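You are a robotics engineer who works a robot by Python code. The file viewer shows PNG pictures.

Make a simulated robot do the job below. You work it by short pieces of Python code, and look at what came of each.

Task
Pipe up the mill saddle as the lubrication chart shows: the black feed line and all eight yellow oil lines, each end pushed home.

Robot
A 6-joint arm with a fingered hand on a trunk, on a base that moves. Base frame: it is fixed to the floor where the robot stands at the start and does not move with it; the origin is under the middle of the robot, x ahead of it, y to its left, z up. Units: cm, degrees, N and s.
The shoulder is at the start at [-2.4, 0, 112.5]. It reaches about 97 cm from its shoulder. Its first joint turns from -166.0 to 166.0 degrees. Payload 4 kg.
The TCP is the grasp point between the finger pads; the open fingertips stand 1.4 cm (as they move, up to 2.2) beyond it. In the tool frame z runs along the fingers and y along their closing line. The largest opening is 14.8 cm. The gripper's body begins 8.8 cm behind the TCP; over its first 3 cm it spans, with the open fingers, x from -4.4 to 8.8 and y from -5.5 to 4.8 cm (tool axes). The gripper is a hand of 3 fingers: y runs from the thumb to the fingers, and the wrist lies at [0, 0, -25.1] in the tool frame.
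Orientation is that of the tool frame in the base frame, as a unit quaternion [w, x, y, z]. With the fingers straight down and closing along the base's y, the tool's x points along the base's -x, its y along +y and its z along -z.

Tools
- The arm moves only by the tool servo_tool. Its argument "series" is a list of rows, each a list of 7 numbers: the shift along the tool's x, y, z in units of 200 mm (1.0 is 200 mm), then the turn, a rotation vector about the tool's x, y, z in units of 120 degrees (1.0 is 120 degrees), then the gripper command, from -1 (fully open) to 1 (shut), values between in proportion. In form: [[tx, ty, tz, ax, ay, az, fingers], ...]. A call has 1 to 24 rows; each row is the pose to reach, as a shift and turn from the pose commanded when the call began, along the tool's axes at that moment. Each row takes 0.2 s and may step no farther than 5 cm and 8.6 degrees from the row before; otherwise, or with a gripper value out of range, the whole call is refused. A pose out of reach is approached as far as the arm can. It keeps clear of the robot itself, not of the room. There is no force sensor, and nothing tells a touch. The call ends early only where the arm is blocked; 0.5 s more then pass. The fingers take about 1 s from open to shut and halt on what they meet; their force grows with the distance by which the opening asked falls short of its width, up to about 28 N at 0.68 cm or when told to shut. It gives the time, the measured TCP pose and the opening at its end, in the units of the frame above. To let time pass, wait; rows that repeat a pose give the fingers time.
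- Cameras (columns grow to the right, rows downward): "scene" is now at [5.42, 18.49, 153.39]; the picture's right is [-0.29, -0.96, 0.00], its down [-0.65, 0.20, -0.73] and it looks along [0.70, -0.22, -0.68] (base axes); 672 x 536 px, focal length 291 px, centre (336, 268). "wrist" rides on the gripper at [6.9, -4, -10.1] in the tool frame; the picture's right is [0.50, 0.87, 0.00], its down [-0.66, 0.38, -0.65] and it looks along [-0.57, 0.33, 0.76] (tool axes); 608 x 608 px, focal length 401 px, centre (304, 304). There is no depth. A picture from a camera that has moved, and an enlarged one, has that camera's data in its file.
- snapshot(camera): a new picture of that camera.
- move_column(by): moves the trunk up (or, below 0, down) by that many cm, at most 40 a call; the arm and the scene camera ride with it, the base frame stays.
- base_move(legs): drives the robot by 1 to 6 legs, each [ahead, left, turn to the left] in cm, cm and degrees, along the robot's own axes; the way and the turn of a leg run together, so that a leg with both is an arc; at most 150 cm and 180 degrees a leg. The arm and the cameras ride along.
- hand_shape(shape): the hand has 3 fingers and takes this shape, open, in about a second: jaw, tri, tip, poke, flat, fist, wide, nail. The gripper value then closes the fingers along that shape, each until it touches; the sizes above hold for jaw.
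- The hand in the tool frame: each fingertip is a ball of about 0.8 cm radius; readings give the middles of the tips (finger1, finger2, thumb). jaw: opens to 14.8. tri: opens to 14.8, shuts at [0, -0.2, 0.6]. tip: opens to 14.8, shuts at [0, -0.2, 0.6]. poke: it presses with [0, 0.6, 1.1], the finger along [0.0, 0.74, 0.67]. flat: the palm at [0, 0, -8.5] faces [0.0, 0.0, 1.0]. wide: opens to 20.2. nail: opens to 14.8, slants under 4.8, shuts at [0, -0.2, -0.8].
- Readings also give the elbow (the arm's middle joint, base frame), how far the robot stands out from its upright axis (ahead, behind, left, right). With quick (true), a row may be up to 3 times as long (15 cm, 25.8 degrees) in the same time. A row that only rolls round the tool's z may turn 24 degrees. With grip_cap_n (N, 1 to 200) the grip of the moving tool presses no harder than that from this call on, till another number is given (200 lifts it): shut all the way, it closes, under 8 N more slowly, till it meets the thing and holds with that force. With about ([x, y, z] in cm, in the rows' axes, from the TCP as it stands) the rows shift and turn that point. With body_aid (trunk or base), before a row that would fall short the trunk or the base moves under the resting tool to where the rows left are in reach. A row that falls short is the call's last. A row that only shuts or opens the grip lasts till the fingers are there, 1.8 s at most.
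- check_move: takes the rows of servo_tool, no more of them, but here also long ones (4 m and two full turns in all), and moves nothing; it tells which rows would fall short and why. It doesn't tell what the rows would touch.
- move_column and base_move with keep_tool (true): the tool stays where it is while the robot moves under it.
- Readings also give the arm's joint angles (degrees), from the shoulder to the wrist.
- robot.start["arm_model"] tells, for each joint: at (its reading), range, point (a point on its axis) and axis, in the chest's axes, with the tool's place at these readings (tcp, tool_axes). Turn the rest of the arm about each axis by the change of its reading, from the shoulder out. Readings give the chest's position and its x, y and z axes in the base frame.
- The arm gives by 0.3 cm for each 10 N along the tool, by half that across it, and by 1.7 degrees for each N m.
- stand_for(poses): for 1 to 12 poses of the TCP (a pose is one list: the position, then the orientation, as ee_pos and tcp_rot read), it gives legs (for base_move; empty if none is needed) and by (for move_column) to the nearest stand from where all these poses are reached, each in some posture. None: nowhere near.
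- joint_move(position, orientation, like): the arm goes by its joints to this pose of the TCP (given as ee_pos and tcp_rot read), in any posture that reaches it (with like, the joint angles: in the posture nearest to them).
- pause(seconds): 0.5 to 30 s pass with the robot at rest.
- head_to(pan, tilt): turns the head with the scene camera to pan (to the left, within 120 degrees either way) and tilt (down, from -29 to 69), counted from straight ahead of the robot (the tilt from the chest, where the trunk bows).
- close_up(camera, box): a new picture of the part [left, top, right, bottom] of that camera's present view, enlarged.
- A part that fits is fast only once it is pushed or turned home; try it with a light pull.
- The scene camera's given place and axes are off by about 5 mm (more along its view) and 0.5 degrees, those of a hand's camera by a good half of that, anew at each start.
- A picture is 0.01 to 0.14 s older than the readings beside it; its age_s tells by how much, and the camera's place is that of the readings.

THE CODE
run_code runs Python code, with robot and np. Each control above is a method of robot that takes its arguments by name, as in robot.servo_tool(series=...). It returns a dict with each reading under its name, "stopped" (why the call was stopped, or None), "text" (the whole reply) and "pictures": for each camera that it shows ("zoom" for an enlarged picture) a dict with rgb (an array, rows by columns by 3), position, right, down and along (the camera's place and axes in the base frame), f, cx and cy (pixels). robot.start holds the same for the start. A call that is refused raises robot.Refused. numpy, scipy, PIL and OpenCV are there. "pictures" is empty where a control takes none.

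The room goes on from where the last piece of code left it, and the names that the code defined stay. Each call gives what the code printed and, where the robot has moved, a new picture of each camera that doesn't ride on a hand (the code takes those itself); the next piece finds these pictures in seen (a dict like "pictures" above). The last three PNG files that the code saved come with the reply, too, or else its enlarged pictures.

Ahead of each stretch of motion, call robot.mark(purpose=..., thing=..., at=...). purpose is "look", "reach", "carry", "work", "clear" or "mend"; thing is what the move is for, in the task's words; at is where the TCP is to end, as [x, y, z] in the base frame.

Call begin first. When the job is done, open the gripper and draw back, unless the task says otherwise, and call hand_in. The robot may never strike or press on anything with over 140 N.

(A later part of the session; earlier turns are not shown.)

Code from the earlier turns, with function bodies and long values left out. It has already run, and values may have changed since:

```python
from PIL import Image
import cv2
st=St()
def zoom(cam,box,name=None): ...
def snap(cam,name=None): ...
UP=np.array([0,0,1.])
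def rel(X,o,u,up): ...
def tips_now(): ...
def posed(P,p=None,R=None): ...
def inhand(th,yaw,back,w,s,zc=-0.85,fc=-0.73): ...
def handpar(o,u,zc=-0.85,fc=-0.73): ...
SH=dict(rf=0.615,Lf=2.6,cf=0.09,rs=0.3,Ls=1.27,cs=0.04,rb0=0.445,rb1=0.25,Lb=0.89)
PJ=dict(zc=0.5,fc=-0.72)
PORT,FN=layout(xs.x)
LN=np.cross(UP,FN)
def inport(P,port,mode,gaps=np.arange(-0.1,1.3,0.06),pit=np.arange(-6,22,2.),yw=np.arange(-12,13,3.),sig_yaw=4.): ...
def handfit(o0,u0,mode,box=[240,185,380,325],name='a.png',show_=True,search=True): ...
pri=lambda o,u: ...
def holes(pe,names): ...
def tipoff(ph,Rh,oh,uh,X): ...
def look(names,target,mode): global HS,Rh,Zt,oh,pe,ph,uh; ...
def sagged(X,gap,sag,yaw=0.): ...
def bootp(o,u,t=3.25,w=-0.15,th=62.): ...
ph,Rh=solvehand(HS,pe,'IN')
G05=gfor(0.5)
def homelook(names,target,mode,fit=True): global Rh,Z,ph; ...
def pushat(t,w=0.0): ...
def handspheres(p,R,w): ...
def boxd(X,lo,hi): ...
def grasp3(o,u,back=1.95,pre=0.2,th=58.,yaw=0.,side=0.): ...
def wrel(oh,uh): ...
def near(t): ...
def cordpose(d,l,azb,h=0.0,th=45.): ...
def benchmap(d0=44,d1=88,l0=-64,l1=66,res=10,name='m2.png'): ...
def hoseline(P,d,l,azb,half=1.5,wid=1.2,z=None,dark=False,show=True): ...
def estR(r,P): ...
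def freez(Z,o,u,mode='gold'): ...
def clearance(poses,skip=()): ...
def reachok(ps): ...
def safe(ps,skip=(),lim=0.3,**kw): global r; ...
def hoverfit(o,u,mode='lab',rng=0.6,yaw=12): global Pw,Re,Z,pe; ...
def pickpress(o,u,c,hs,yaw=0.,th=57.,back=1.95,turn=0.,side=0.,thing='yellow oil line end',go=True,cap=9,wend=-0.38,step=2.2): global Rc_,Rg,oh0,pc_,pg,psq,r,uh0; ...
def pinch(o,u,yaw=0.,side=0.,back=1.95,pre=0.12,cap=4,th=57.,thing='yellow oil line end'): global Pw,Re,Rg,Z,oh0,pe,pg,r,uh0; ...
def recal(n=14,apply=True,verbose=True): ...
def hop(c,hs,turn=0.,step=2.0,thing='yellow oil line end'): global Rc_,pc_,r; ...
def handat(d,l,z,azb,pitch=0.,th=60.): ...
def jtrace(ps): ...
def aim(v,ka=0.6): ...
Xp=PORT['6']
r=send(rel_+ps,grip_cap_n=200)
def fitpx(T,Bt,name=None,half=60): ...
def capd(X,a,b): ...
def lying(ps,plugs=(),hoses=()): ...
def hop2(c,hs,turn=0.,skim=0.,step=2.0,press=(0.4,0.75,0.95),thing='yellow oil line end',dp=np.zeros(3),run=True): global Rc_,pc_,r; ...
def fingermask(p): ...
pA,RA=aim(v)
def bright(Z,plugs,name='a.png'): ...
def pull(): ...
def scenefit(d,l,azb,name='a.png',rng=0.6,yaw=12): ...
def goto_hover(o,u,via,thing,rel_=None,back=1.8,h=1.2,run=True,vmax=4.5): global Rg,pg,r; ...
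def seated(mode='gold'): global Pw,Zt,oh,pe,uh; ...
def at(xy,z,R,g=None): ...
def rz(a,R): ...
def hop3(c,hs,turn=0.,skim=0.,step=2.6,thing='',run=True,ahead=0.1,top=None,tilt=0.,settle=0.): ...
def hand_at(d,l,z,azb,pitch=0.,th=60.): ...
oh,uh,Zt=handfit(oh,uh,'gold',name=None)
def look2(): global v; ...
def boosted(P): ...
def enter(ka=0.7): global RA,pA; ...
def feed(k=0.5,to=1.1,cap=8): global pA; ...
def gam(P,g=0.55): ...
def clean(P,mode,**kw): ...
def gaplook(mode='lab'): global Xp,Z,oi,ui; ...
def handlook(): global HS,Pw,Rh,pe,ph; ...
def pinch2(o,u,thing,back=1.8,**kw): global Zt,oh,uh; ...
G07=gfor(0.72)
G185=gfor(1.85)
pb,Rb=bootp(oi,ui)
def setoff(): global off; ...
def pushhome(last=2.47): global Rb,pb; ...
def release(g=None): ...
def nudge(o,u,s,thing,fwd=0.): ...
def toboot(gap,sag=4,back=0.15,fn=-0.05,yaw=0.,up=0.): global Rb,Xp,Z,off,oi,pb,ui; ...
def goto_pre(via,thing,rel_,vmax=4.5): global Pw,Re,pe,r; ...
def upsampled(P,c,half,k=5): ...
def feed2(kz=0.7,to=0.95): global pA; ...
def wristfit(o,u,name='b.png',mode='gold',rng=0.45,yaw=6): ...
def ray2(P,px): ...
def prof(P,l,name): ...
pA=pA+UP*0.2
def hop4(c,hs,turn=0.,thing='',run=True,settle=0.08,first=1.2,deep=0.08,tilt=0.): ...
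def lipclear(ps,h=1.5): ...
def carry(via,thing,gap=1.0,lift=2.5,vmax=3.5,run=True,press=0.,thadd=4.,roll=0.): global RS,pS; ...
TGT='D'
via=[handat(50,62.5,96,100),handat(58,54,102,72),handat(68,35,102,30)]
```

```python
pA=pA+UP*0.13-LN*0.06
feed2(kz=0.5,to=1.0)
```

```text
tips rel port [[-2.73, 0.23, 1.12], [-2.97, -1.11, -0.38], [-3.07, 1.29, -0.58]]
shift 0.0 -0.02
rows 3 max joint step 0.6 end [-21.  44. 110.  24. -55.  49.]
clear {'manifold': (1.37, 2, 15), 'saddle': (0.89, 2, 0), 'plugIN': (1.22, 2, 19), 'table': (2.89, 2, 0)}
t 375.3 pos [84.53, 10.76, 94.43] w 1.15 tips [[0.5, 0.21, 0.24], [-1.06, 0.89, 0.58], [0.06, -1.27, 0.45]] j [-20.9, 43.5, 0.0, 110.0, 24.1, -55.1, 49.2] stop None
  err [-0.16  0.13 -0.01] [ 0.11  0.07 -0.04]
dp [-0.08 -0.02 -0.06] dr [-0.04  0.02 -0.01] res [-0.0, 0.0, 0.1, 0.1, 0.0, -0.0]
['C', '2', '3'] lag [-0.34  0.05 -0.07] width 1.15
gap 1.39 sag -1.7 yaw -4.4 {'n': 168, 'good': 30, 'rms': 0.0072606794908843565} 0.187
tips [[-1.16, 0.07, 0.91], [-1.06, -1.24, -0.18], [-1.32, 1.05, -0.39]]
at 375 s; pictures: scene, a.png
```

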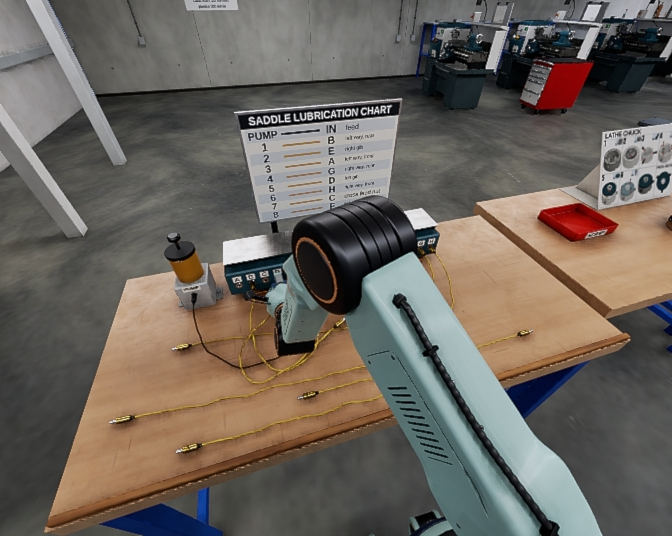

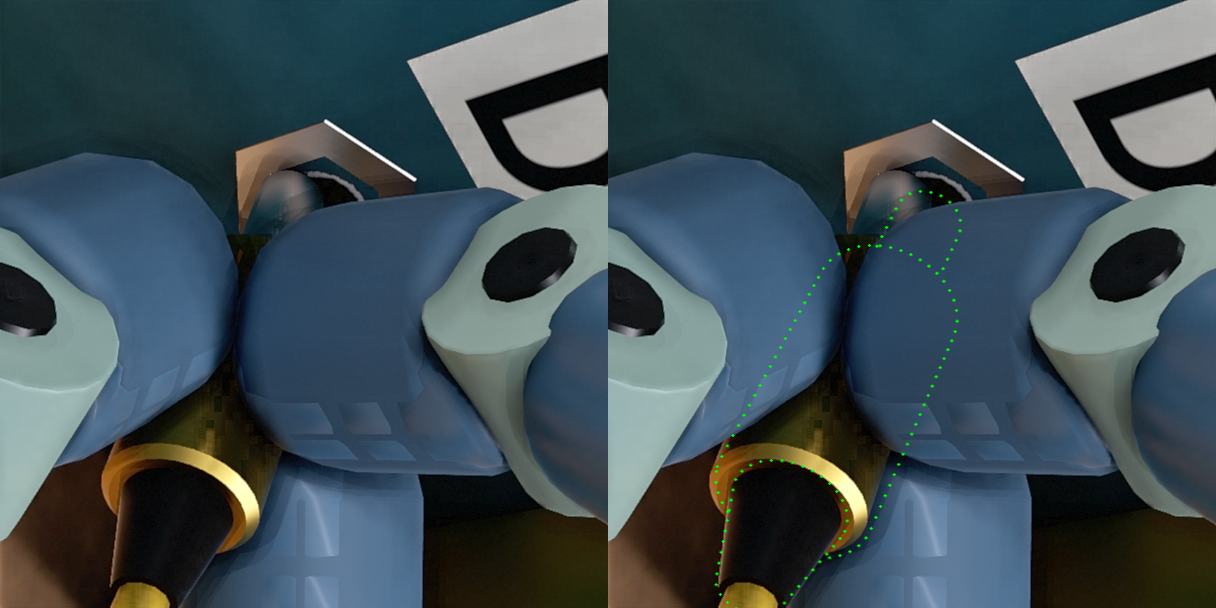

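```python
o1,u1=oh.copy(),uh.copy()
best=None
import io,contextlib
for th in (66,73,80):
  for bk in (1.5,1.8,2.1):
    for w in (-0.4,-0.1):
        a,b=inhand(th,0,bk,w,0,**PJ);f=io.StringIO()
        with contextlib.redirect_stdout(f): res=handfit(a,b,'gold',name=None)
        g=int(f.getvalue().split("'good': ")[1].split(',')[0]);print(th,bk,w,f.getvalue().strip()[:110])
        if best is None or g>best[0]: best=(g,res)
o2,u2,Zt=best[1];print(handpar(o2,u2,**PJ));tipoff(ph,Rh,o2,u2,PORT[TGT]);wrel(o2,u2);bright(Zt,[(o2,u2)])
Zq=zoom('wrist',[270,205,350,285],'b.png')
```

```text
66 1.5 -0.4 s0 0.05 th,yaw,back,w,s [74.82  0.54  1.57 -0.11  0.04] {'good': 59, 'spigot': 20, 'of': 71} [59, 53, 53, 48, 
66 1.5 -0.1 s0 0.05 th,yaw,back,w,s [74.84  0.54  1.56 -0.11  0.04] {'good': 61, 'spigot': 21, 'of': 73} [61, 57, 56, 52, 
66 1.8 -0.4 s0 0.05 th,yaw,back,w,s [74.83  0.56  1.56 -0.11  0.04] {'good': 62, 'spigot': 19, 'of': 73} [62, 54, 50, 49, 
66 1.8 -0.1 s0 0.05 th,yaw,back,w,s [75.02  0.29  1.56 -0.12  0.05] {'good': 60, 'spigot': 22, 'of': 69} [60, 58, 56, 55, 
66 2.1 -0.4 s0 0.05 th,yaw,back,w,s [65.97 -5.31  1.76 -0.16  0.05] {'good': 58, 'spigot': 15, 'of': 70} [58, 54, 53, 53, 
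66 2.1 -0.1 s0 0.05 th,yaw,back,w,s [73.54 -4.71  1.72  0.    0.04] {'good': 60, 'spigot': 12, 'of': 76} [60, 57, 57, 55, 
73 1.5 -0.4 s0 0.05 th,yaw,back,w,s [81.8   5.77  1.36 -0.07  0.06] {'good': 53, 'spigot': 7, 'of': 60} [53, 52, 52, 51, 4
73 1.5 -0.1 s0 0.05 th,yaw,back,w,s [80.23  4.43  1.4  -0.08  0.05] {'good': 55, 'spigot': 7, 'of': 66} [55, 54, 54, 54, 4
73 1.8 -0.4 s0 0.05 th,yaw,back,w,s [75.04  0.31  1.55 -0.13  0.04] {'good': 62, 'spigot': 22, 'of': 73} [62, 54, 51, 50, 
73 1.8 -0.1 s0 0.05 th,yaw,back,w,s [77.24  2.48  1.47 -0.12  0.04] {'good': 54, 'spigot': 10, 'of': 61} [54, 52, 52, 48, 
73 2.1 -0.4 s0 0.05 th,yaw,back,w,s [65.92 -4.97  1.74 -0.19  0.04] {'good': 57, 'spigot': 18, 'of': 68} [57, 56, 55, 53, 
73 2.1 -0.1 s0 0.05 th,yaw,back,w,s [69.17 -4.86  1.72 -0.12  0.05] {'good': 58, 'spigot': 14, 'of': 67} [58, 55, 46, 43, 
80 1.5 -0.4 s0 0.05 th,yaw,back,w,s [75.06  0.28  1.55 -0.13  0.05] {'good': 61, 'spigot': 23, 'of': 72} [61, 56, 55, 51, 
80 1.5 -0.1 s0 0.05 th,yaw,back,w,s [75.03  0.34  1.55 -0.13  0.04] {'good': 63, 'spigot': 22, 'of': 72} [63, 55, 52, 50, 
80 1.8 -0.4 s0 0.05 th,yaw,back,w,s [75.04  0.35  1.55 -0.12  0.04] {'good': 62, 'spigot': 19, 'of': 71} [62, 53, 53, 52, 
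80 1.8 -0.1 s0 0.05 th,yaw,back,w,s [75.02  0.34  1.55 -0.12  0.04] {'good': 63, 'spigot': 23, 'of': 73} [63, 55, 54, 54, 
80 2.1 -0.4 s0 0.05 th,yaw,back,w,s [70.93 -2.78  1.69 -0.1   0.05] {'good': 57, 'spigot': 12, 'of': 64} [57, 57, 57, 51, 
80 2.1 -0.1 s0 0.05 th,yaw,back,w,s [75.32 -2.71  1.64 -0.03  0.02] {'good': 60, 'spigot': 16, 'of': 81} [60, 48, 45, 43, 
[75.03  0.34  1.55 -0.13  0.04]
tip: depth 0.17 left 0.16 up -0.33 yaw 0.9 pitch -2.7
tips rel plug [[-1.47, 0.15, 1.18], [-1.47, -1.16, 0.08], [-1.52, 1.15, -0.12]]
at 375 s; pictures: scene, a.png, b.png
```

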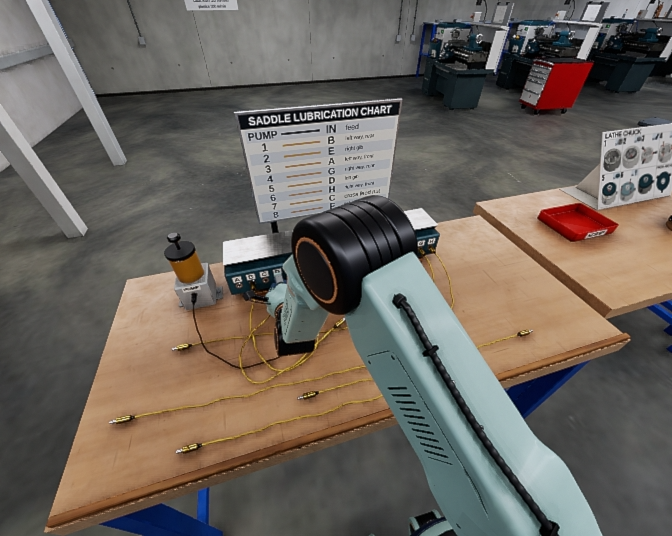

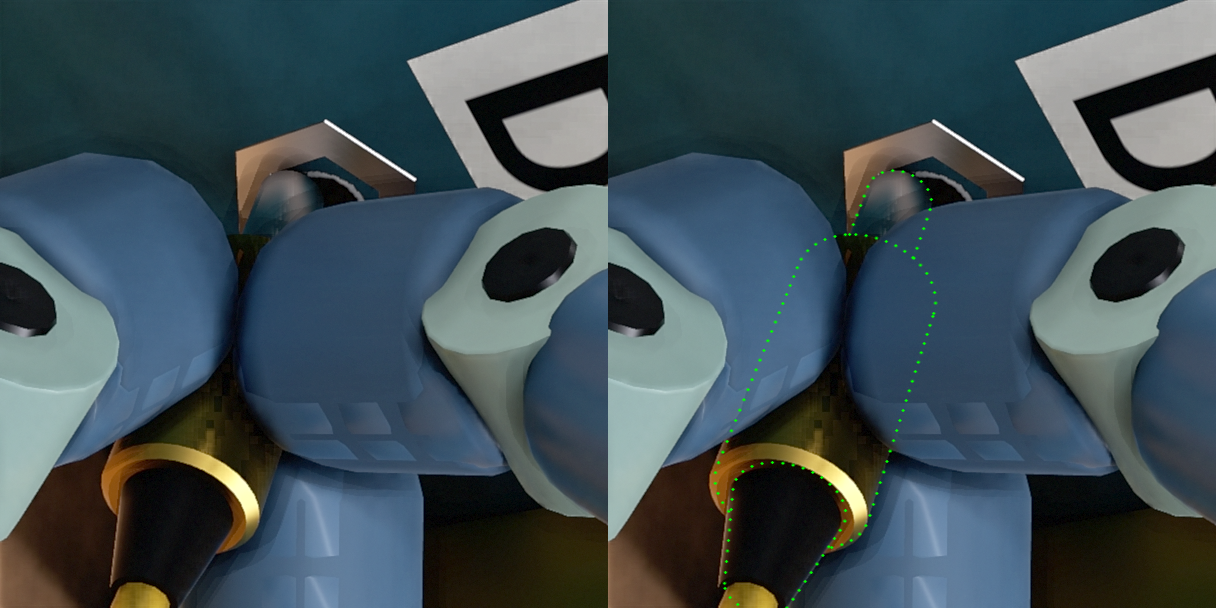

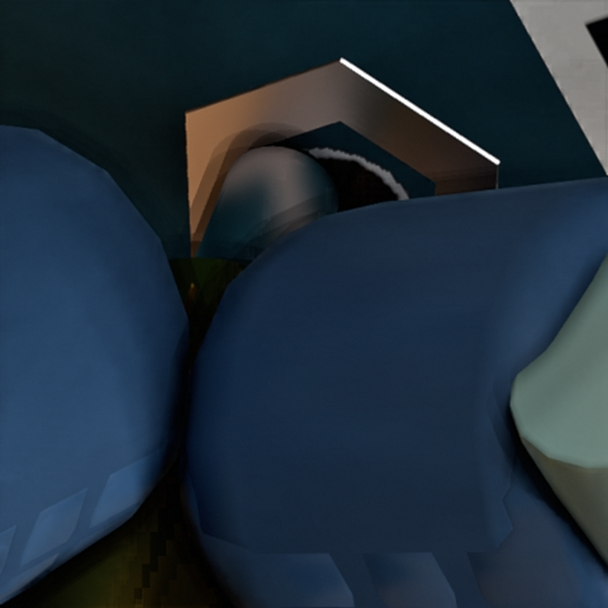

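```python
print(SH)
Zq=posed(zoom('wrist',[270,205,350,285],None),ph,Rh)
def prj(Zc,X):
    d=np.atleast_2d(X)-Zc['position'];z=d@Zc['along'];return np.c_[Zc['cx']+Zc['f']*(d@Zc['right'])/z,Zc['cy']+Zc['f']*(d@Zc['down'])/z]
im=np.clip((np.asarray(Zq['rgb'])/255.)**0.6*255,0,255).astype(np.uint8).copy()
a=np.linspace(0,2*np.pi,40)
for rad,col in((0.33,(255,0,0)),):
    for x,y in prj(Zq,PORT['D']+rad*(np.outer(np.cos(a),LN)+np.outer(np.sin(a),UP))): cv2.circle(im,(int(x),int(y)),1,col,-1)
x,y=prj(Zq,PORT['D'])[0];cv2.circle(im,(int(x),int(y)),3,(255,0,0),-1)
tip=ph+Rh.apply(o2+u2*SH['Ls']);x,y=prj(Zq,tip)[0];cv2.circle(im,(int(x),int(y)),3,(0,255,0),-1)
Image.fromarray(im).save('a.png')
ray=tip-np.array(Zq['position']);ray/=np.linalg.norm(ray);M=np.c_[FN,LN,UP];print(ray@M)
for dep in(-0.1,0,0.1,0.17):
    t=(dep-(tip-PORT['D'])@FN)/(ray@FN);print(dep,((tip+ray*t-PORT['D'])@M).round(2))
```

```text
{'rf': 0.615, 'Lf': 2.6, 'cf': 0.09, 'rs': 0.3, 'Ls': 1.27, 'cs': 0.04, 'rb0': 0.445, 'rb1': 0.25, 'Lb': 0.89}
[ 0.76 -0.43 -0.49]
-0.1 [-0.1   0.31 -0.15]
0 [ 0.    0.25 -0.22]
0.1 [ 0.1   0.2  -0.28]
0.17 [ 0.17  0.16 -0.33]
at 375 s; pictures: a.png
```

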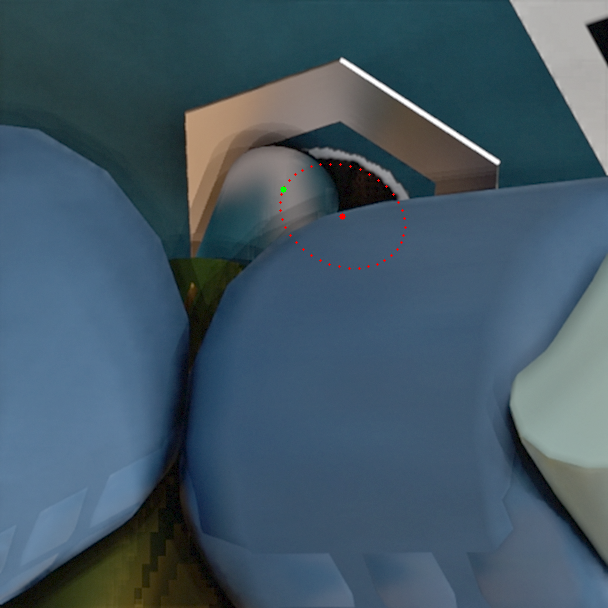

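```python
robot.mark(purpose='work',thing='yellow oil line end into port D',at=(st.p+FN*0.3).tolist())
p0=st.p.copy();sh=-LN*0.24+UP*0.22
safe([(p0-FN*0.3+sh*0.3,RA,G07),(p0-FN*0.3+sh,RA,G07),(p0-FN*0.05+sh,RA,G07)],lim=-0.5,grip_cap_n=9)
handlook()
oh,uh,Zt=handfit(o2,u2,'gold',name=None);v=tipoff(ph,Rh,oh,uh,PORT[TGT]);wrel(oh,uh);bright(Zt,[(oh,uh)])
Zq=zoom('wrist',[270,205,350,285],'b.png')
```

```text
rows 3 max joint step 0.5 end [-20.  43. 110.  24. -55.  49.]
clear {'manifold': (1.21, 2, 15), 'saddle': (0.94, 2, 0), 'plugIN': (1.01, 2, 19), 'table': (2.94, 2, 0)}
t 376.3 pos [84.38, 10.43, 94.59] w 1.11 tips [[0.56, 0.22, 0.36], [-1.12, 0.72, 0.54], [0.06, -1.27, 0.45]] j [-20.5, 43.2, 0.0, 110.2, 23.7, -54.9, 49.4] stop None
  err [-0.23  0.03 -0.07] [ 0.11  0.07 -0.04]
dp [-0.04 -0.01 -0.05] dr [-0.05  0.03  0.03] res [-0.0, 0.0, 0.1, 0.1, 0.1, -0.1]
['C', '2', '3'] lag [-0.26  0.02 -0.09] width 1.11
s0 0.02 th,yaw,back,w,s [81.82 -0.57  1.58  0.03 -0.  ] {'good': 61, 'spigot': 8, 'of': 74} [61, 59, 58, 52, 46, 45]
tip: depth 0.18 left -0.02 up -0.62 yaw 1.8 pitch -9.4
tips rel plug [[-1.56, 0.05, 1.33], [-1.55, -1.18, 0.12], [-1.56, 1.13, 0.11]]
at 376 s; pictures: scene, a.png, b.png
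```

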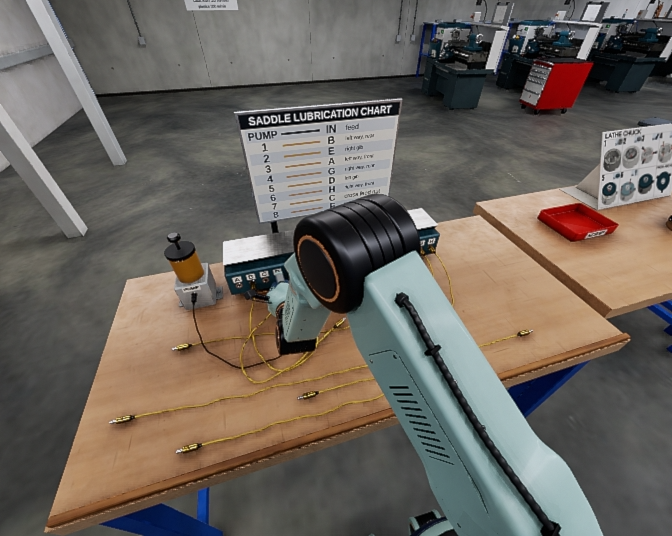

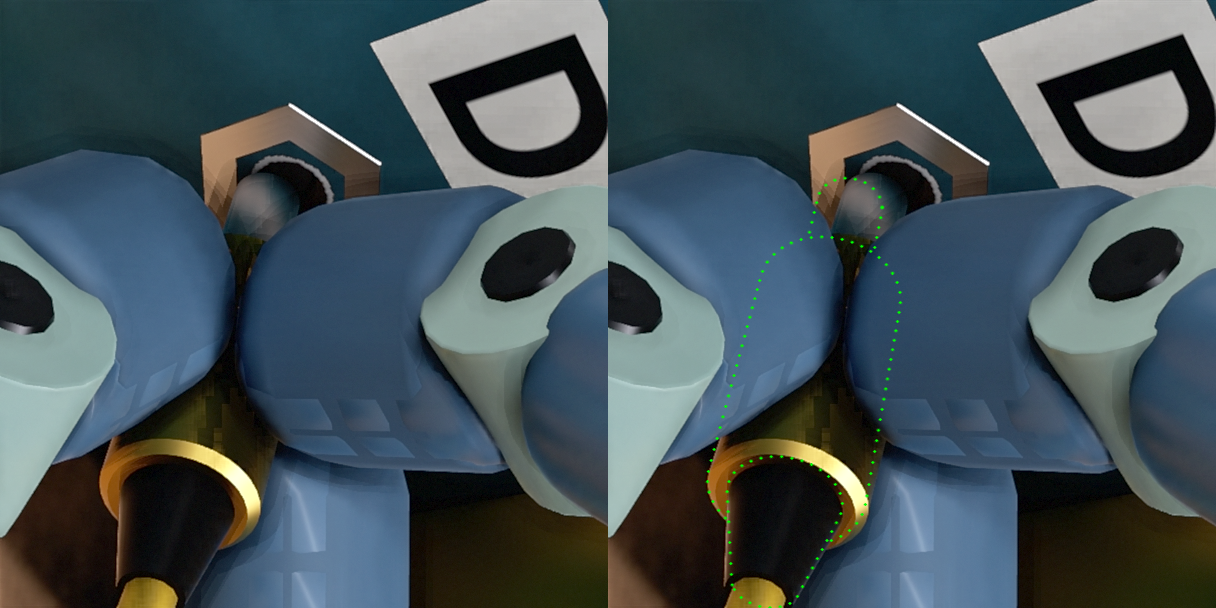

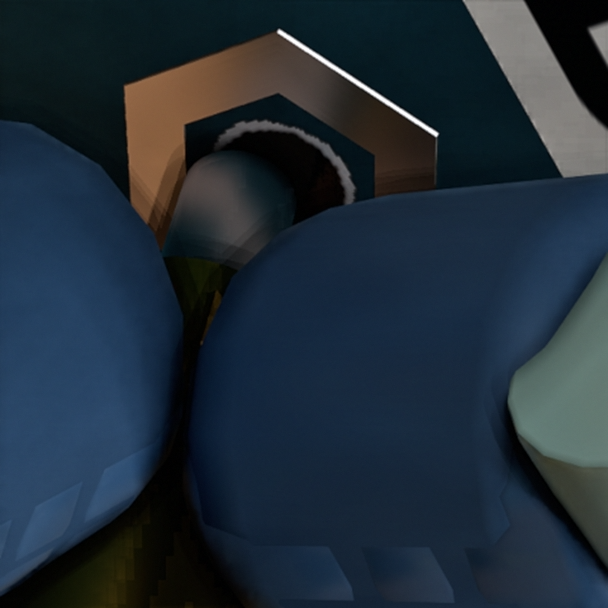

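```python
Zq=posed(zoom('wrist',[270,205,350,285],None),ph,Rh)
def onface(Zc,px,X,dep=0.):
    ray=np.array(Zc['along'])+np.array(Zc['right'])*(px[0]-Zc['cx'])/Zc['f']+np.array(Zc['down'])*(px[1]-Zc['cy'])/Zc['f']
    t=((X-Zc['position'])@FN+dep)/(ray@FN);return ((Zc['position']+ray*t-X)@np.c_[FN,LN,UP])
print(prj(Zq,PORT['D']),onface(Zq,(240,196),PORT['D']).round(2),onface(Zq,(281,183),PORT['D']).round(2))
dd=onface(Zq,(240,196),PORT['D'])-onface(Zq,(281,183),PORT['D']);print(dd)
```

```text
[[282.46 190.  ]] [-0.    0.04 -0.24] [-0.    0.04  0.02]
[-0.   -0.   -0.25]
at 376 s; pictures: 1872_zoom.png
```

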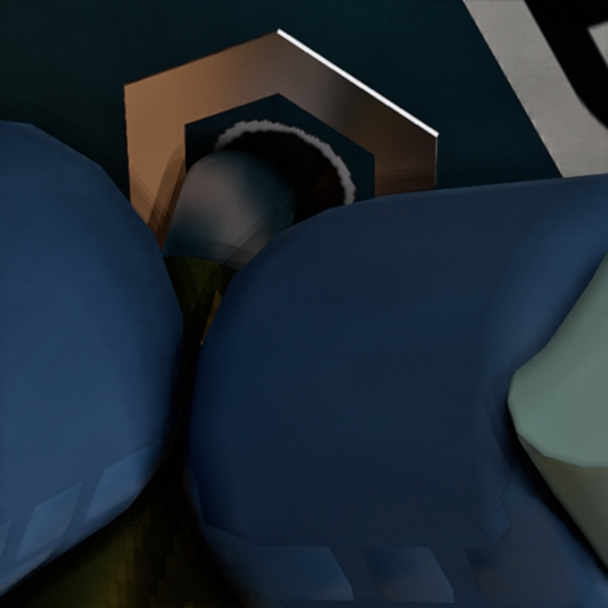

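```python
p0=st.p.copy()
safe([(p0-FN*0.4,RA,G07),(p0-FN*0.4+UP*0.18,RA,G07)],lim=-0.5,grip_cap_n=9)
handlook()
Zq=posed(zoom('wrist',[270,205,350,285],'b.png'),ph,Rh);print(prj(Zq,PORT['D']))
oh,uh,Zt=handfit(o2,u2,'gold',name=None);v=tipoff(ph,Rh,oh,uh,PORT[TGT]);wrel(oh,uh);bright(Zt,[(oh,uh)])
```

```text
rows 2 max joint step 0.4 end [-21.  43. 111.  24. -55.  49.]
clear {'manifold': (1.47, 0, 14), 'saddle': (1.34, 1, 0), 'plugIN': (1.2, 0, 19)}
t 377.3 pos [84.19, 10.54, 94.64] w 1.15 tips [[0.81, 0.41, 0.5], [-1.12, 0.72, 0.54], [0.06, -1.27, 0.45]] j [-20.6, 42.8, 0.0, 110.8, 23.8, -55.3, 49.4] stop None
  err [-0.02  0.09 -0.2 ] [0.05 0.09 0.05]
dp [-0.03  0.01 -0.01] dr [-0.02  0.01 -0.  ] res [-0.0, -0.0, 0.1, 0.1, 0.0, -0.0]
['C', '2', '3'] lag [-0.06 -0.04 -0.12] width 1.15
[[262.79 164.7 ]]
s0 0.02 th,yaw,back,w,s [75.92  0.65  1.64 -0.07  0.02] {'good': 71, 'spigot': 22, 'of': 85} [71, 69, 65, 62, 61, 60]
tip: depth 0.09 left -0.17 up -0.08 yaw 0.6 pitch -3.6
tips rel plug [[-1.21, 0.06, 1.46], [-1.59, -1.1, 0.03], [-1.64, 1.11, -0.06]]
at 377 s; pictures: scene, b.png, a.png
```

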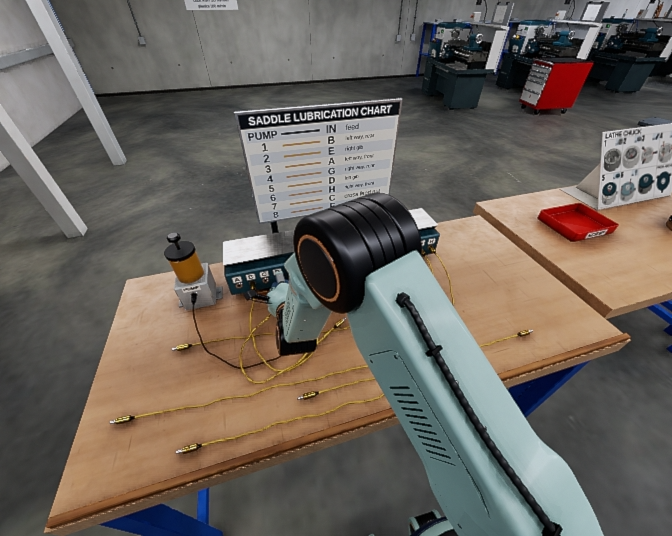

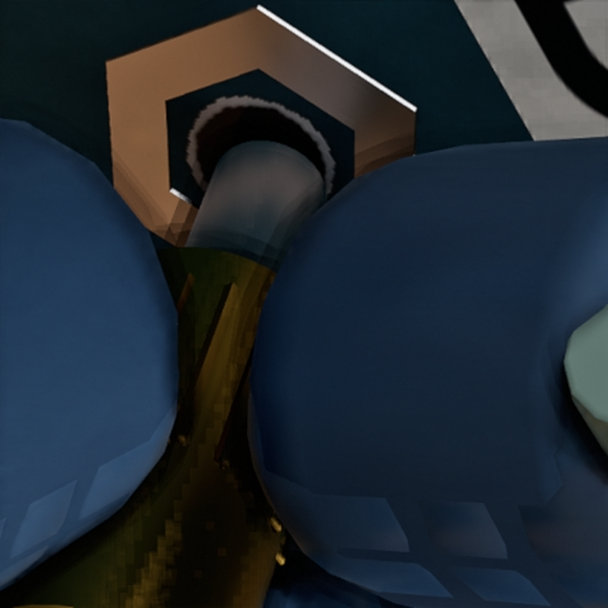

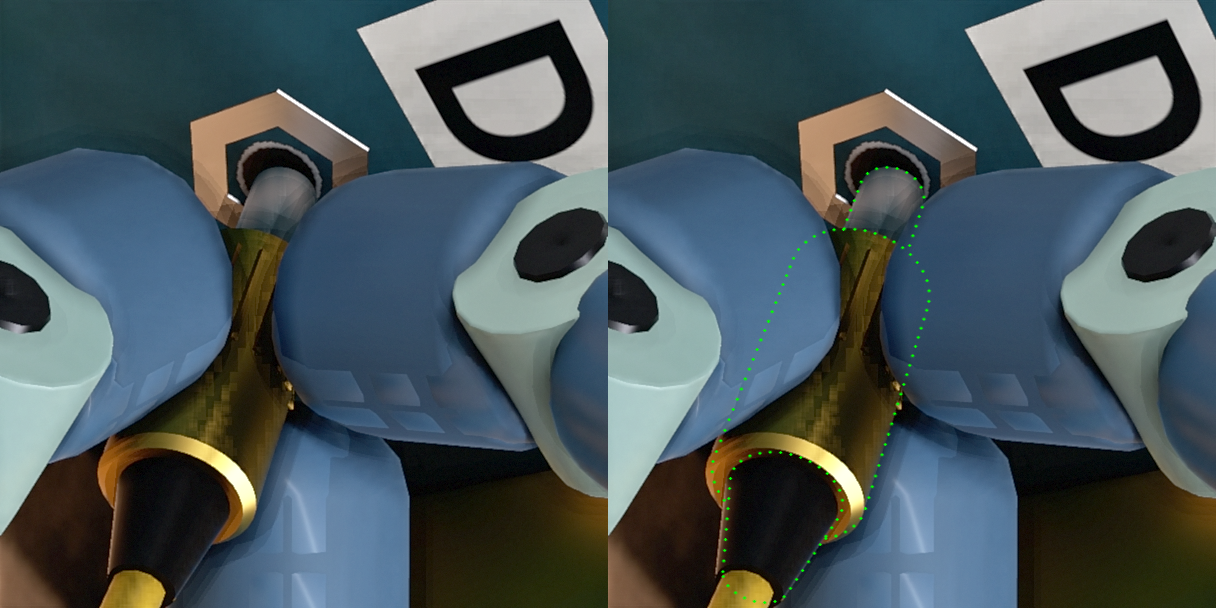

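```python
p0=st.p.copy()+LN*0.07
safe([(p0+FN*0.25,RA,G07),(p0+FN*0.55,RA,G07),(p0+FN*0.85,RA,G07)],lim=-0.5,grip_cap_n=9);handlook();gaplook()
Zq=zoom('wrist',[270,205,350,285],'b.png')
```

```text
rows 3 max joint step 0.6 end [-20.  43. 109.  24. -54.  49.]
clear {'manifold': (1.02, 2, 15), 'saddle': (0.49, 2, 0), 'plugIN': (0.92, 2, 19), 'table': (2.49, 2, 0)}
t 378.4 pos [84.74, 10.34, 94.62] w 1.18 tips [[0.62, 0.25, 0.28], [-1.12, 0.72, 0.54], [0.06, -1.27, 0.45]] j [-20.4, 43.3, 0.0, 109.4, 23.8, -54.4, 49.1] stop None
  err [-0.32 -0.07 -0.22] [0.05 0.09 0.05]
dp [-0.08  0.11 -0.11] dr [-0.05  0.03  0.02] res [-0.1, -0.0, 0.1, 0.1, 0.0, -0.0]
['C', '2', '3'] lag [-0.33 -0.03 -0.21] width 1.18
gap 0.93 sag -3.6 yaw -1.4 {'n': 168, 'good': 42, 'rms': 0.006047665698252982} 0.257
tips [[-1.12, -0.1, 1.2], [-1.25, -1.35, -0.11], [-1.3, 0.97, -0.21]]
at 378 s; pictures: scene, a.png, b.png
```

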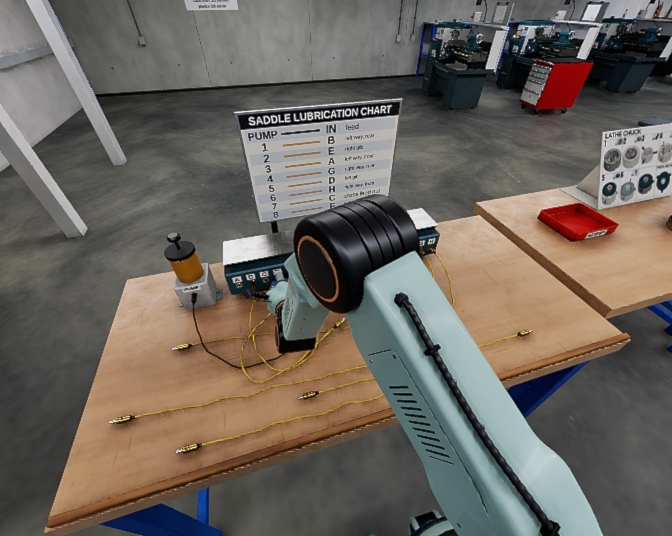

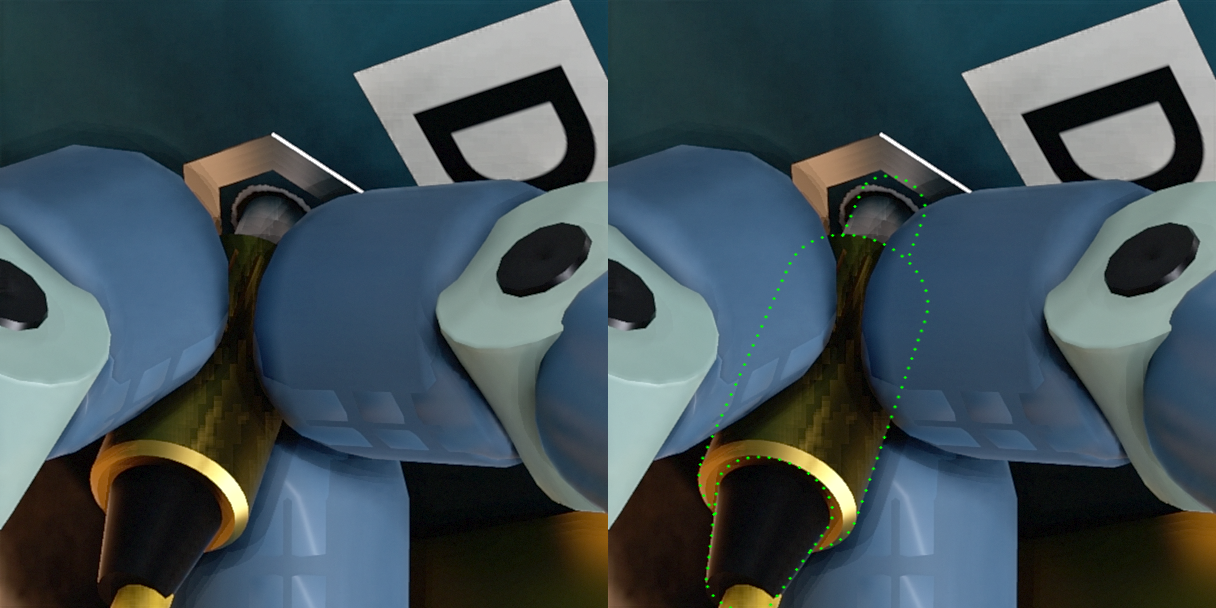

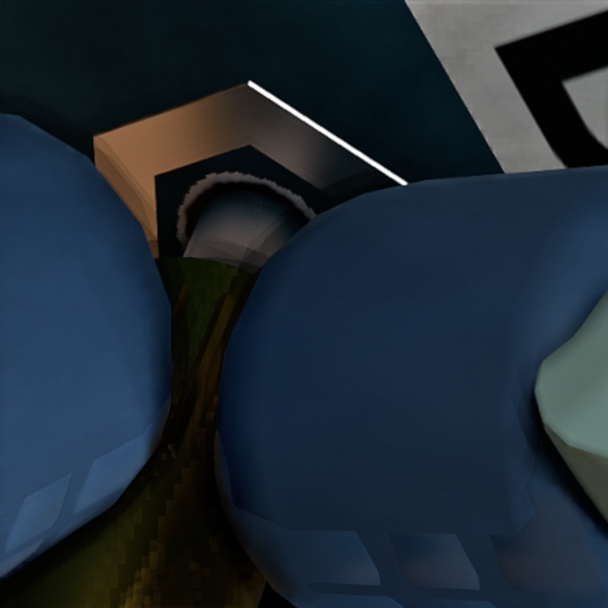

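```python
p0=st.p.copy()
safe([(p0-UP*0.12+FN*0.08,RA,G07),(p0-UP*0.2+FN*0.25,RA,G07)],lim=-0.5,grip_cap_n=9);handlook();gaplook()
```

```text
rows 2 max joint step 0.7 end [-20.  44. 108.  24. -54.  49.]
clear {'manifold': (0.91, 1, 15), 'saddle': (0.24, 1, 0), 'table': (2.24, 1, 0), 'plugIN': (0.87, 1, 19)}
t 379.2 pos [85.02, 10.4, 94.58] w 1.19 tips [[0.44, 0.31, 0.13], [-1.12, 0.72, 0.54], [0.06, -1.27, 0.45]] j [-20.3, 43.6, 0.0, 108.9, 23.7, -54.1, 49.0] stop None
  err [-0.29  0.02 -0.06] [ 0.11  0.07 -0.04]
dp [-0.04 -0.01 -0.06] dr [-0.04  0.02  0.04] res [-0.0, 0.0, 0.1, 0.0, 0.0, -0.1]
['C', '2', '3'] lag [-0.28 -0.05 -0.02] width 1.19
gap 0.67 sag -2.9 yaw -0.8 {'n': 169, 'good': 43, 'rms': 0.007206027700931669} 0.231
tips [[-1.2, -0.18, 1.12], [-1.18, -1.3, -0.08], [-1.3, 1.0, -0.18]]
at 379 s; pictures: scene, a.png
```

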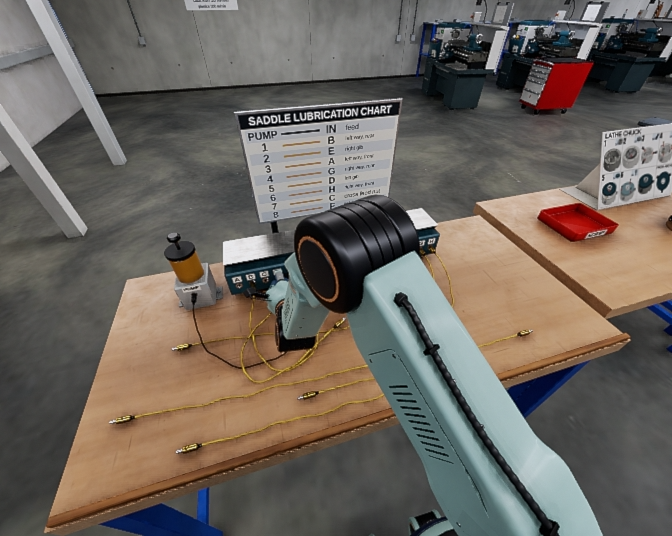

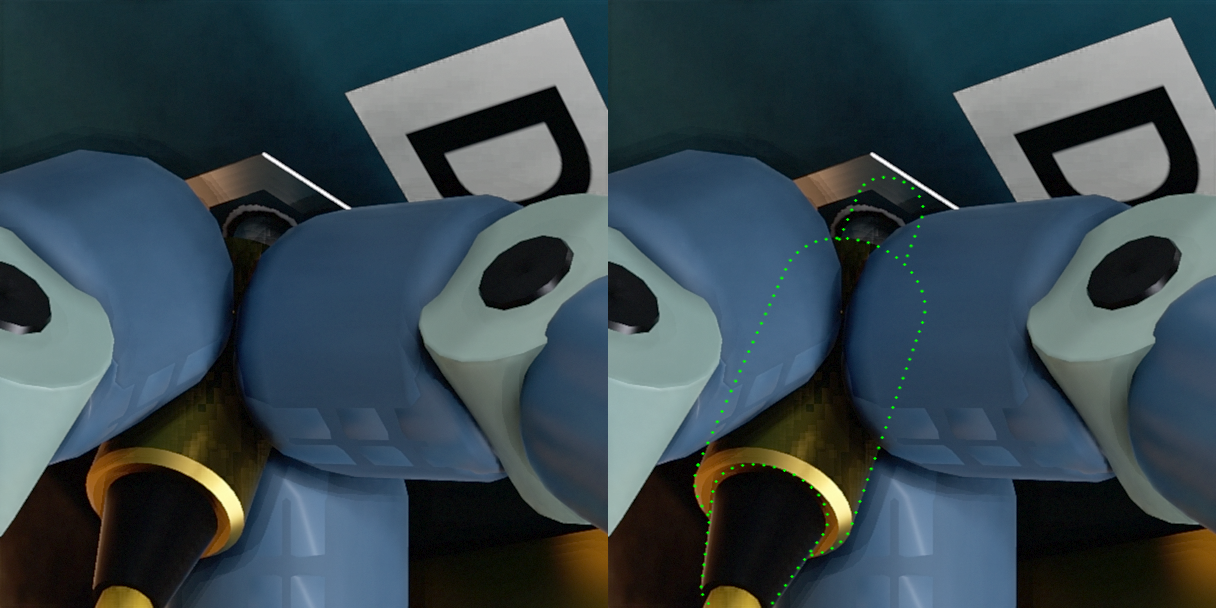

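```python
toboot(0.68,sag=2,back=0.3)
```

```text
rows 3 max joint step 6.9 end [-21.  39. 110.  32. -41.  43.]
clear {'manifold': (0.75, 0, 15), 'saddle': (0.37, 0, 0), 'table': (2.37, 0, 0), 'plugIN': (0.75, 0, 19)}
t 380.3 pos [83.13, 10.79, 94.34] w 1.78 tips [[0.9, 0.49, 0.28], [-1.23, 0.87, 0.56], [0.03, -1.63, 0.54]] j [-21.5, 38.6, 0.0, 110.2, 31.9, -41.7, 43.1] stop None
  err [-0.01  0.03  0.08] [ 0.02 -0.14 -0.12]
dp [-0.01 -0.02 -0.02] dr [ 0.04 -0.01 -0.03] res [0.0, 0.0, -0.1, 0.1, -0.1, 0.0]
['C', '2', '3'] lag [0.04 0.01 0.04] width 1.78
gap 0.63 sag 2.0 yaw -0.5 {'n': 175, 'good': 69, 'rms': 0.005964942952188259} 0.295
at 380 s; pictures: scene, a.png
```

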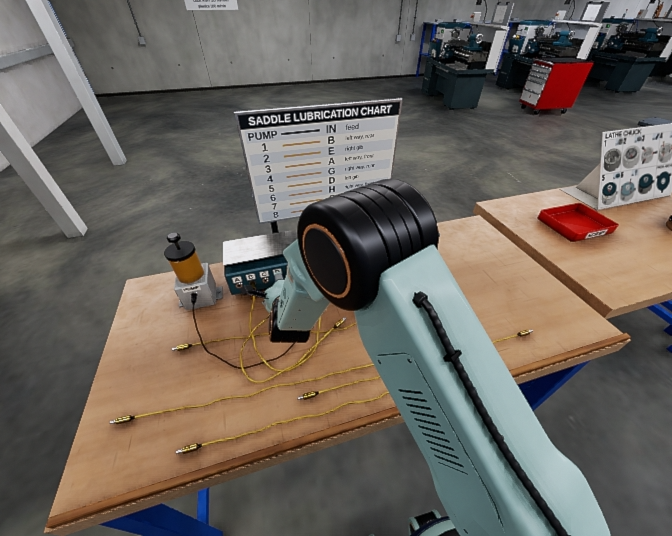

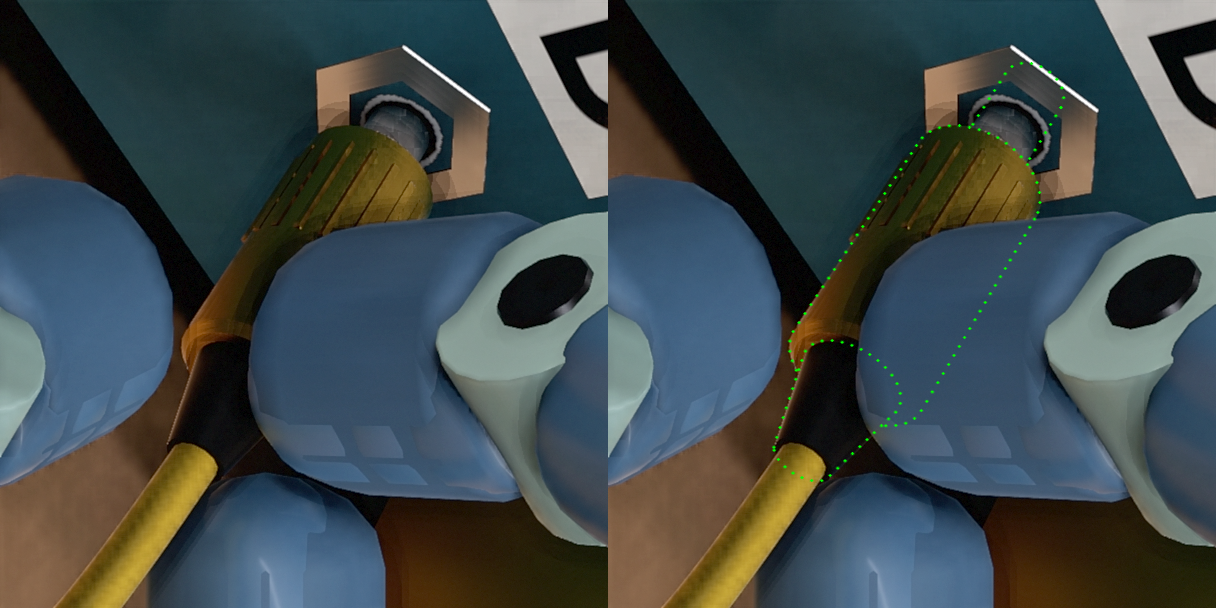

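```python
pushhome(last=2.3)
```

```text
rows 6 max joint step 1.1 end [-21.  39. 107.  32. -39.  42.]
clear {'manifold': (1.47, 5, 15), 'saddle': (0.8, 5, 0), 'plugIN': (1.35, 5, 19), 'table': (2.8, 5, 0)}
t 382.2 pos [83.43, 10.69, 94.4] w 0.73 tips [[0.55, 0.2, 0.32], [-0.99, 0.36, 0.49], [0.03, -0.93, 0.39]] j [-21.2, 38.9, 0.0, 108.9, 32.3, -40.3, 42.2] stop None
  err [-1.25  0.16 -0.07] [-0.07  0.23 -0.1 ]
dp [-0.04 -0.02  0.03] dr [-0.05  0.01 -0.01] res [-0.0, 0.0, 0.3, 0.2]
['C', '2'] lag [-1.19  0.02 -0.02] tips [[-3.15, 0.07, 0.83], [-3.64, -0.8, -0.27], [-3.65, 0.81, 0.03]]
at 382 s; pictures: scene, a.png
```

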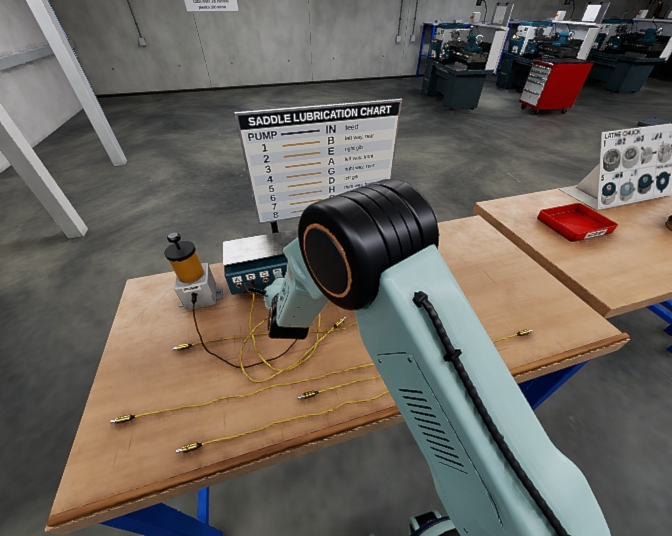

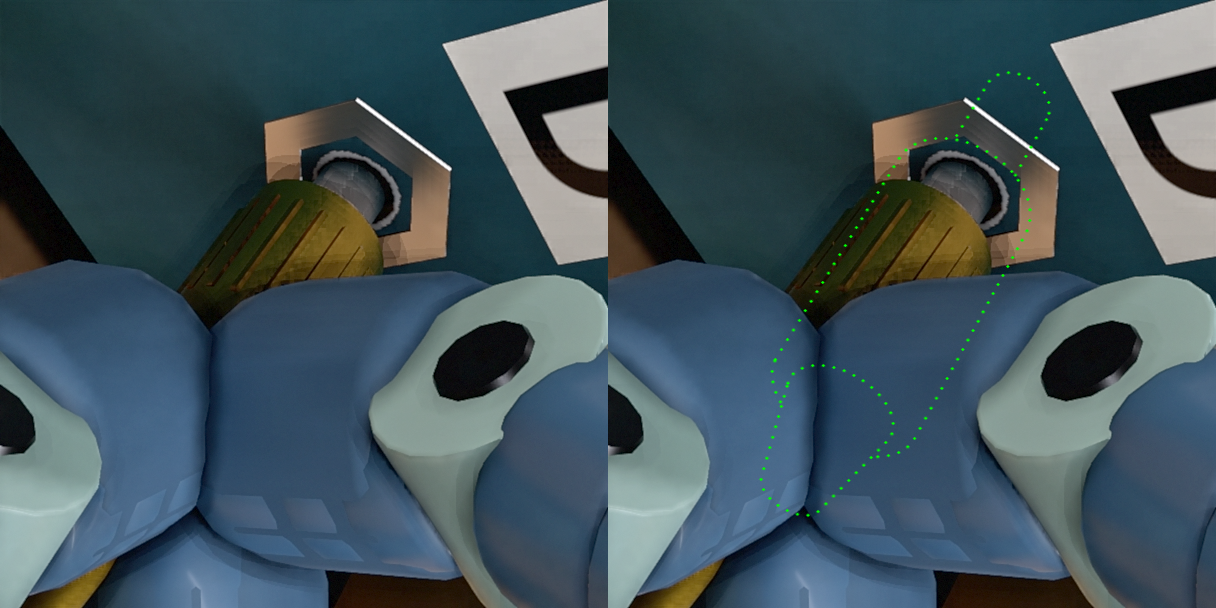

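```python
Z=posed(zoom('wrist',[245,175,385,315],None),ph,Rh);q=gam(Z);q['keepfm']=True;o3,u3=inport(q,Xp,'lab',pit=np.arange(-10,15,2.));bright(Z,[(o3,u3)])
Pw=snap('wrist','b.png');print(r['text'])
```

```text
gap -0.98 sag 12.7 yaw -0.0 {'n': 179, 'good': 14, 'rms': 0.0077239669069553065} 0.154
t: 382.2
ee_pos: [83.43, 10.69, 94.4]
tcp_rot: [0.165, 0.841, 0.169, 0.486]
width: 0.73
shape: jaw
fingertips: [[0.55, 0.2, 0.32], [-0.99, 0.36, 0.49], [0.03, -0.93, 0.39]]
joint angles: [-21.2, 38.9, 0.0, 108.9, 32.3, -40.3, 42.2]
elbow: [44.5, 7.77, 135.5]
joints allow a turn about the tool's z of: [130.0, -210.0]
trunk travel left (down, up): [-27.5, 4.2]
robot x, y, heading: [18.38, 1.33, -7.1]
stands out: [65.4, 27.9, 35.4, 26.0]
chest position: [12.54, 2.03, 112.76]
chest axes: [[0.9843, -0.119, -0.1301], [0.12, 0.9928, 0.0002], [0.1291, -0.0158, 0.9915]]
head pan, tilt: [-17.1, 42.7]
at 382 s; pictures: a.png, b.png
```

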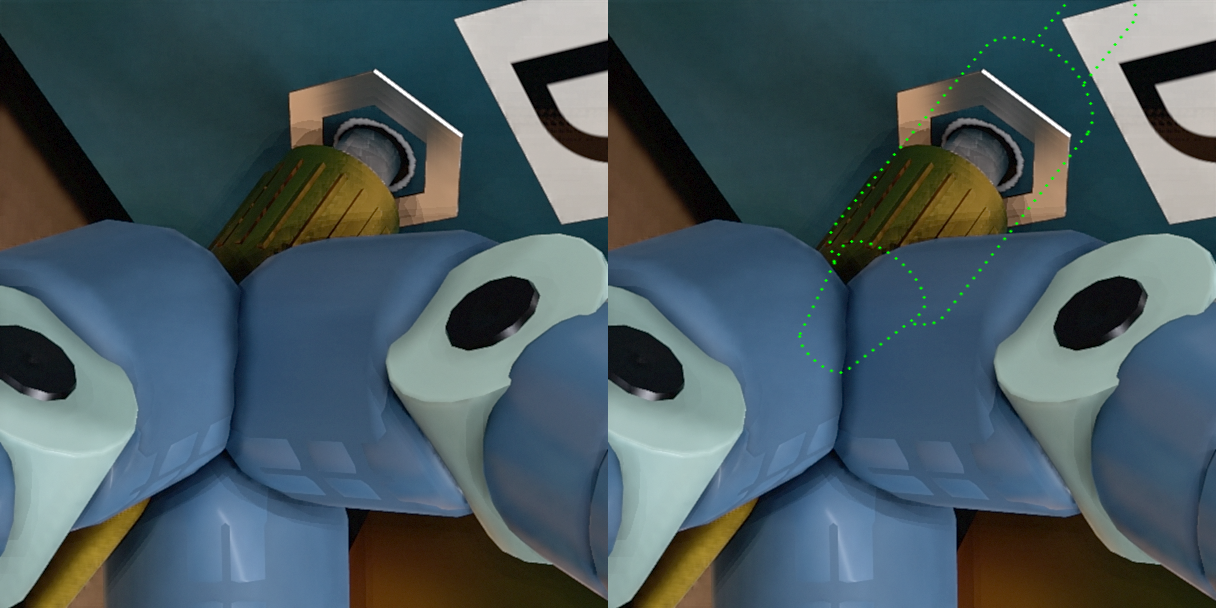

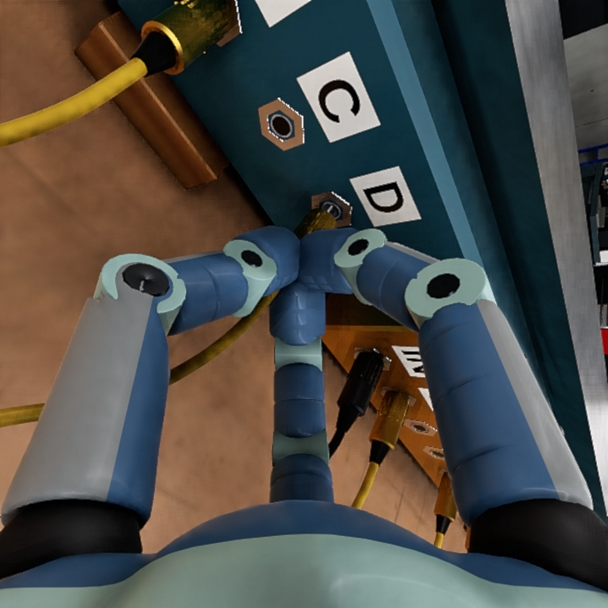

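```python
robot.mark(purpose='mend',thing='yellow oil line end in port D (grip the boot lower)',at=pushat(3.9,-0.45).tolist())
safe([(pushat(3.5,-0.06),Rb,G05),(pushat(3.6,-0.06),Rb,G185),(pushat(3.95,-0.5),Rb,G185)],lim=-0.5,grip_cap_n=200)
handlook();Z=posed(zoom('wrist',[245,175,385,315],None),ph,Rh);q=gam(Z);q['keepfm']=True;oi,ui=inport(q,Xp,'lab');bright(Z,[(oi,ui)]);setoff()
print(np.round(rel(ph+Rh.apply(tips_now()),oi,ui,UP),2).tolist())
```

```text
rows 3 max joint step 0.8 end [-21.  39. 110.  31. -41.  43.]
clear {'manifold': (1.87, 1, 13), 'saddle': (1.78, 1, 0), 'plugIN': (1.75, 1, 18)}
t 383.2 pos [82.95, 10.55, 93.9] w 1.88 tips [[1.51, 0.88, 0.61], [-1.57, 0.83, 0.62], [0.01, -1.76, 0.55]] j [-21.3, 38.9, 0.0, 110.5, 31.2, -42.1, 43.8] stop None
  err [-0.09 -0.18 -0.13] [-0.19 -0.08 -0.25]
dp [-0.06  0.02 -0.03] dr [ 0.02  0.   -0.05] res [-0.0, -0.0, -0.1, 0.1, -0.1, 0.1]
['C', '2', '3'] lag [-0.05 -0.18 -0.12] width 1.88
gap 0.65 sag 0.7 yaw -2.4 {'n': 172, 'good': 83, 'rms': 0.006584778087768676} 0.455
[[-2.22, -0.39, 1.37], [-3.43, -1.8, -1.01], [-3.61, 1.11, -1.01]]
at 383 s; pictures: scene, a.png
```

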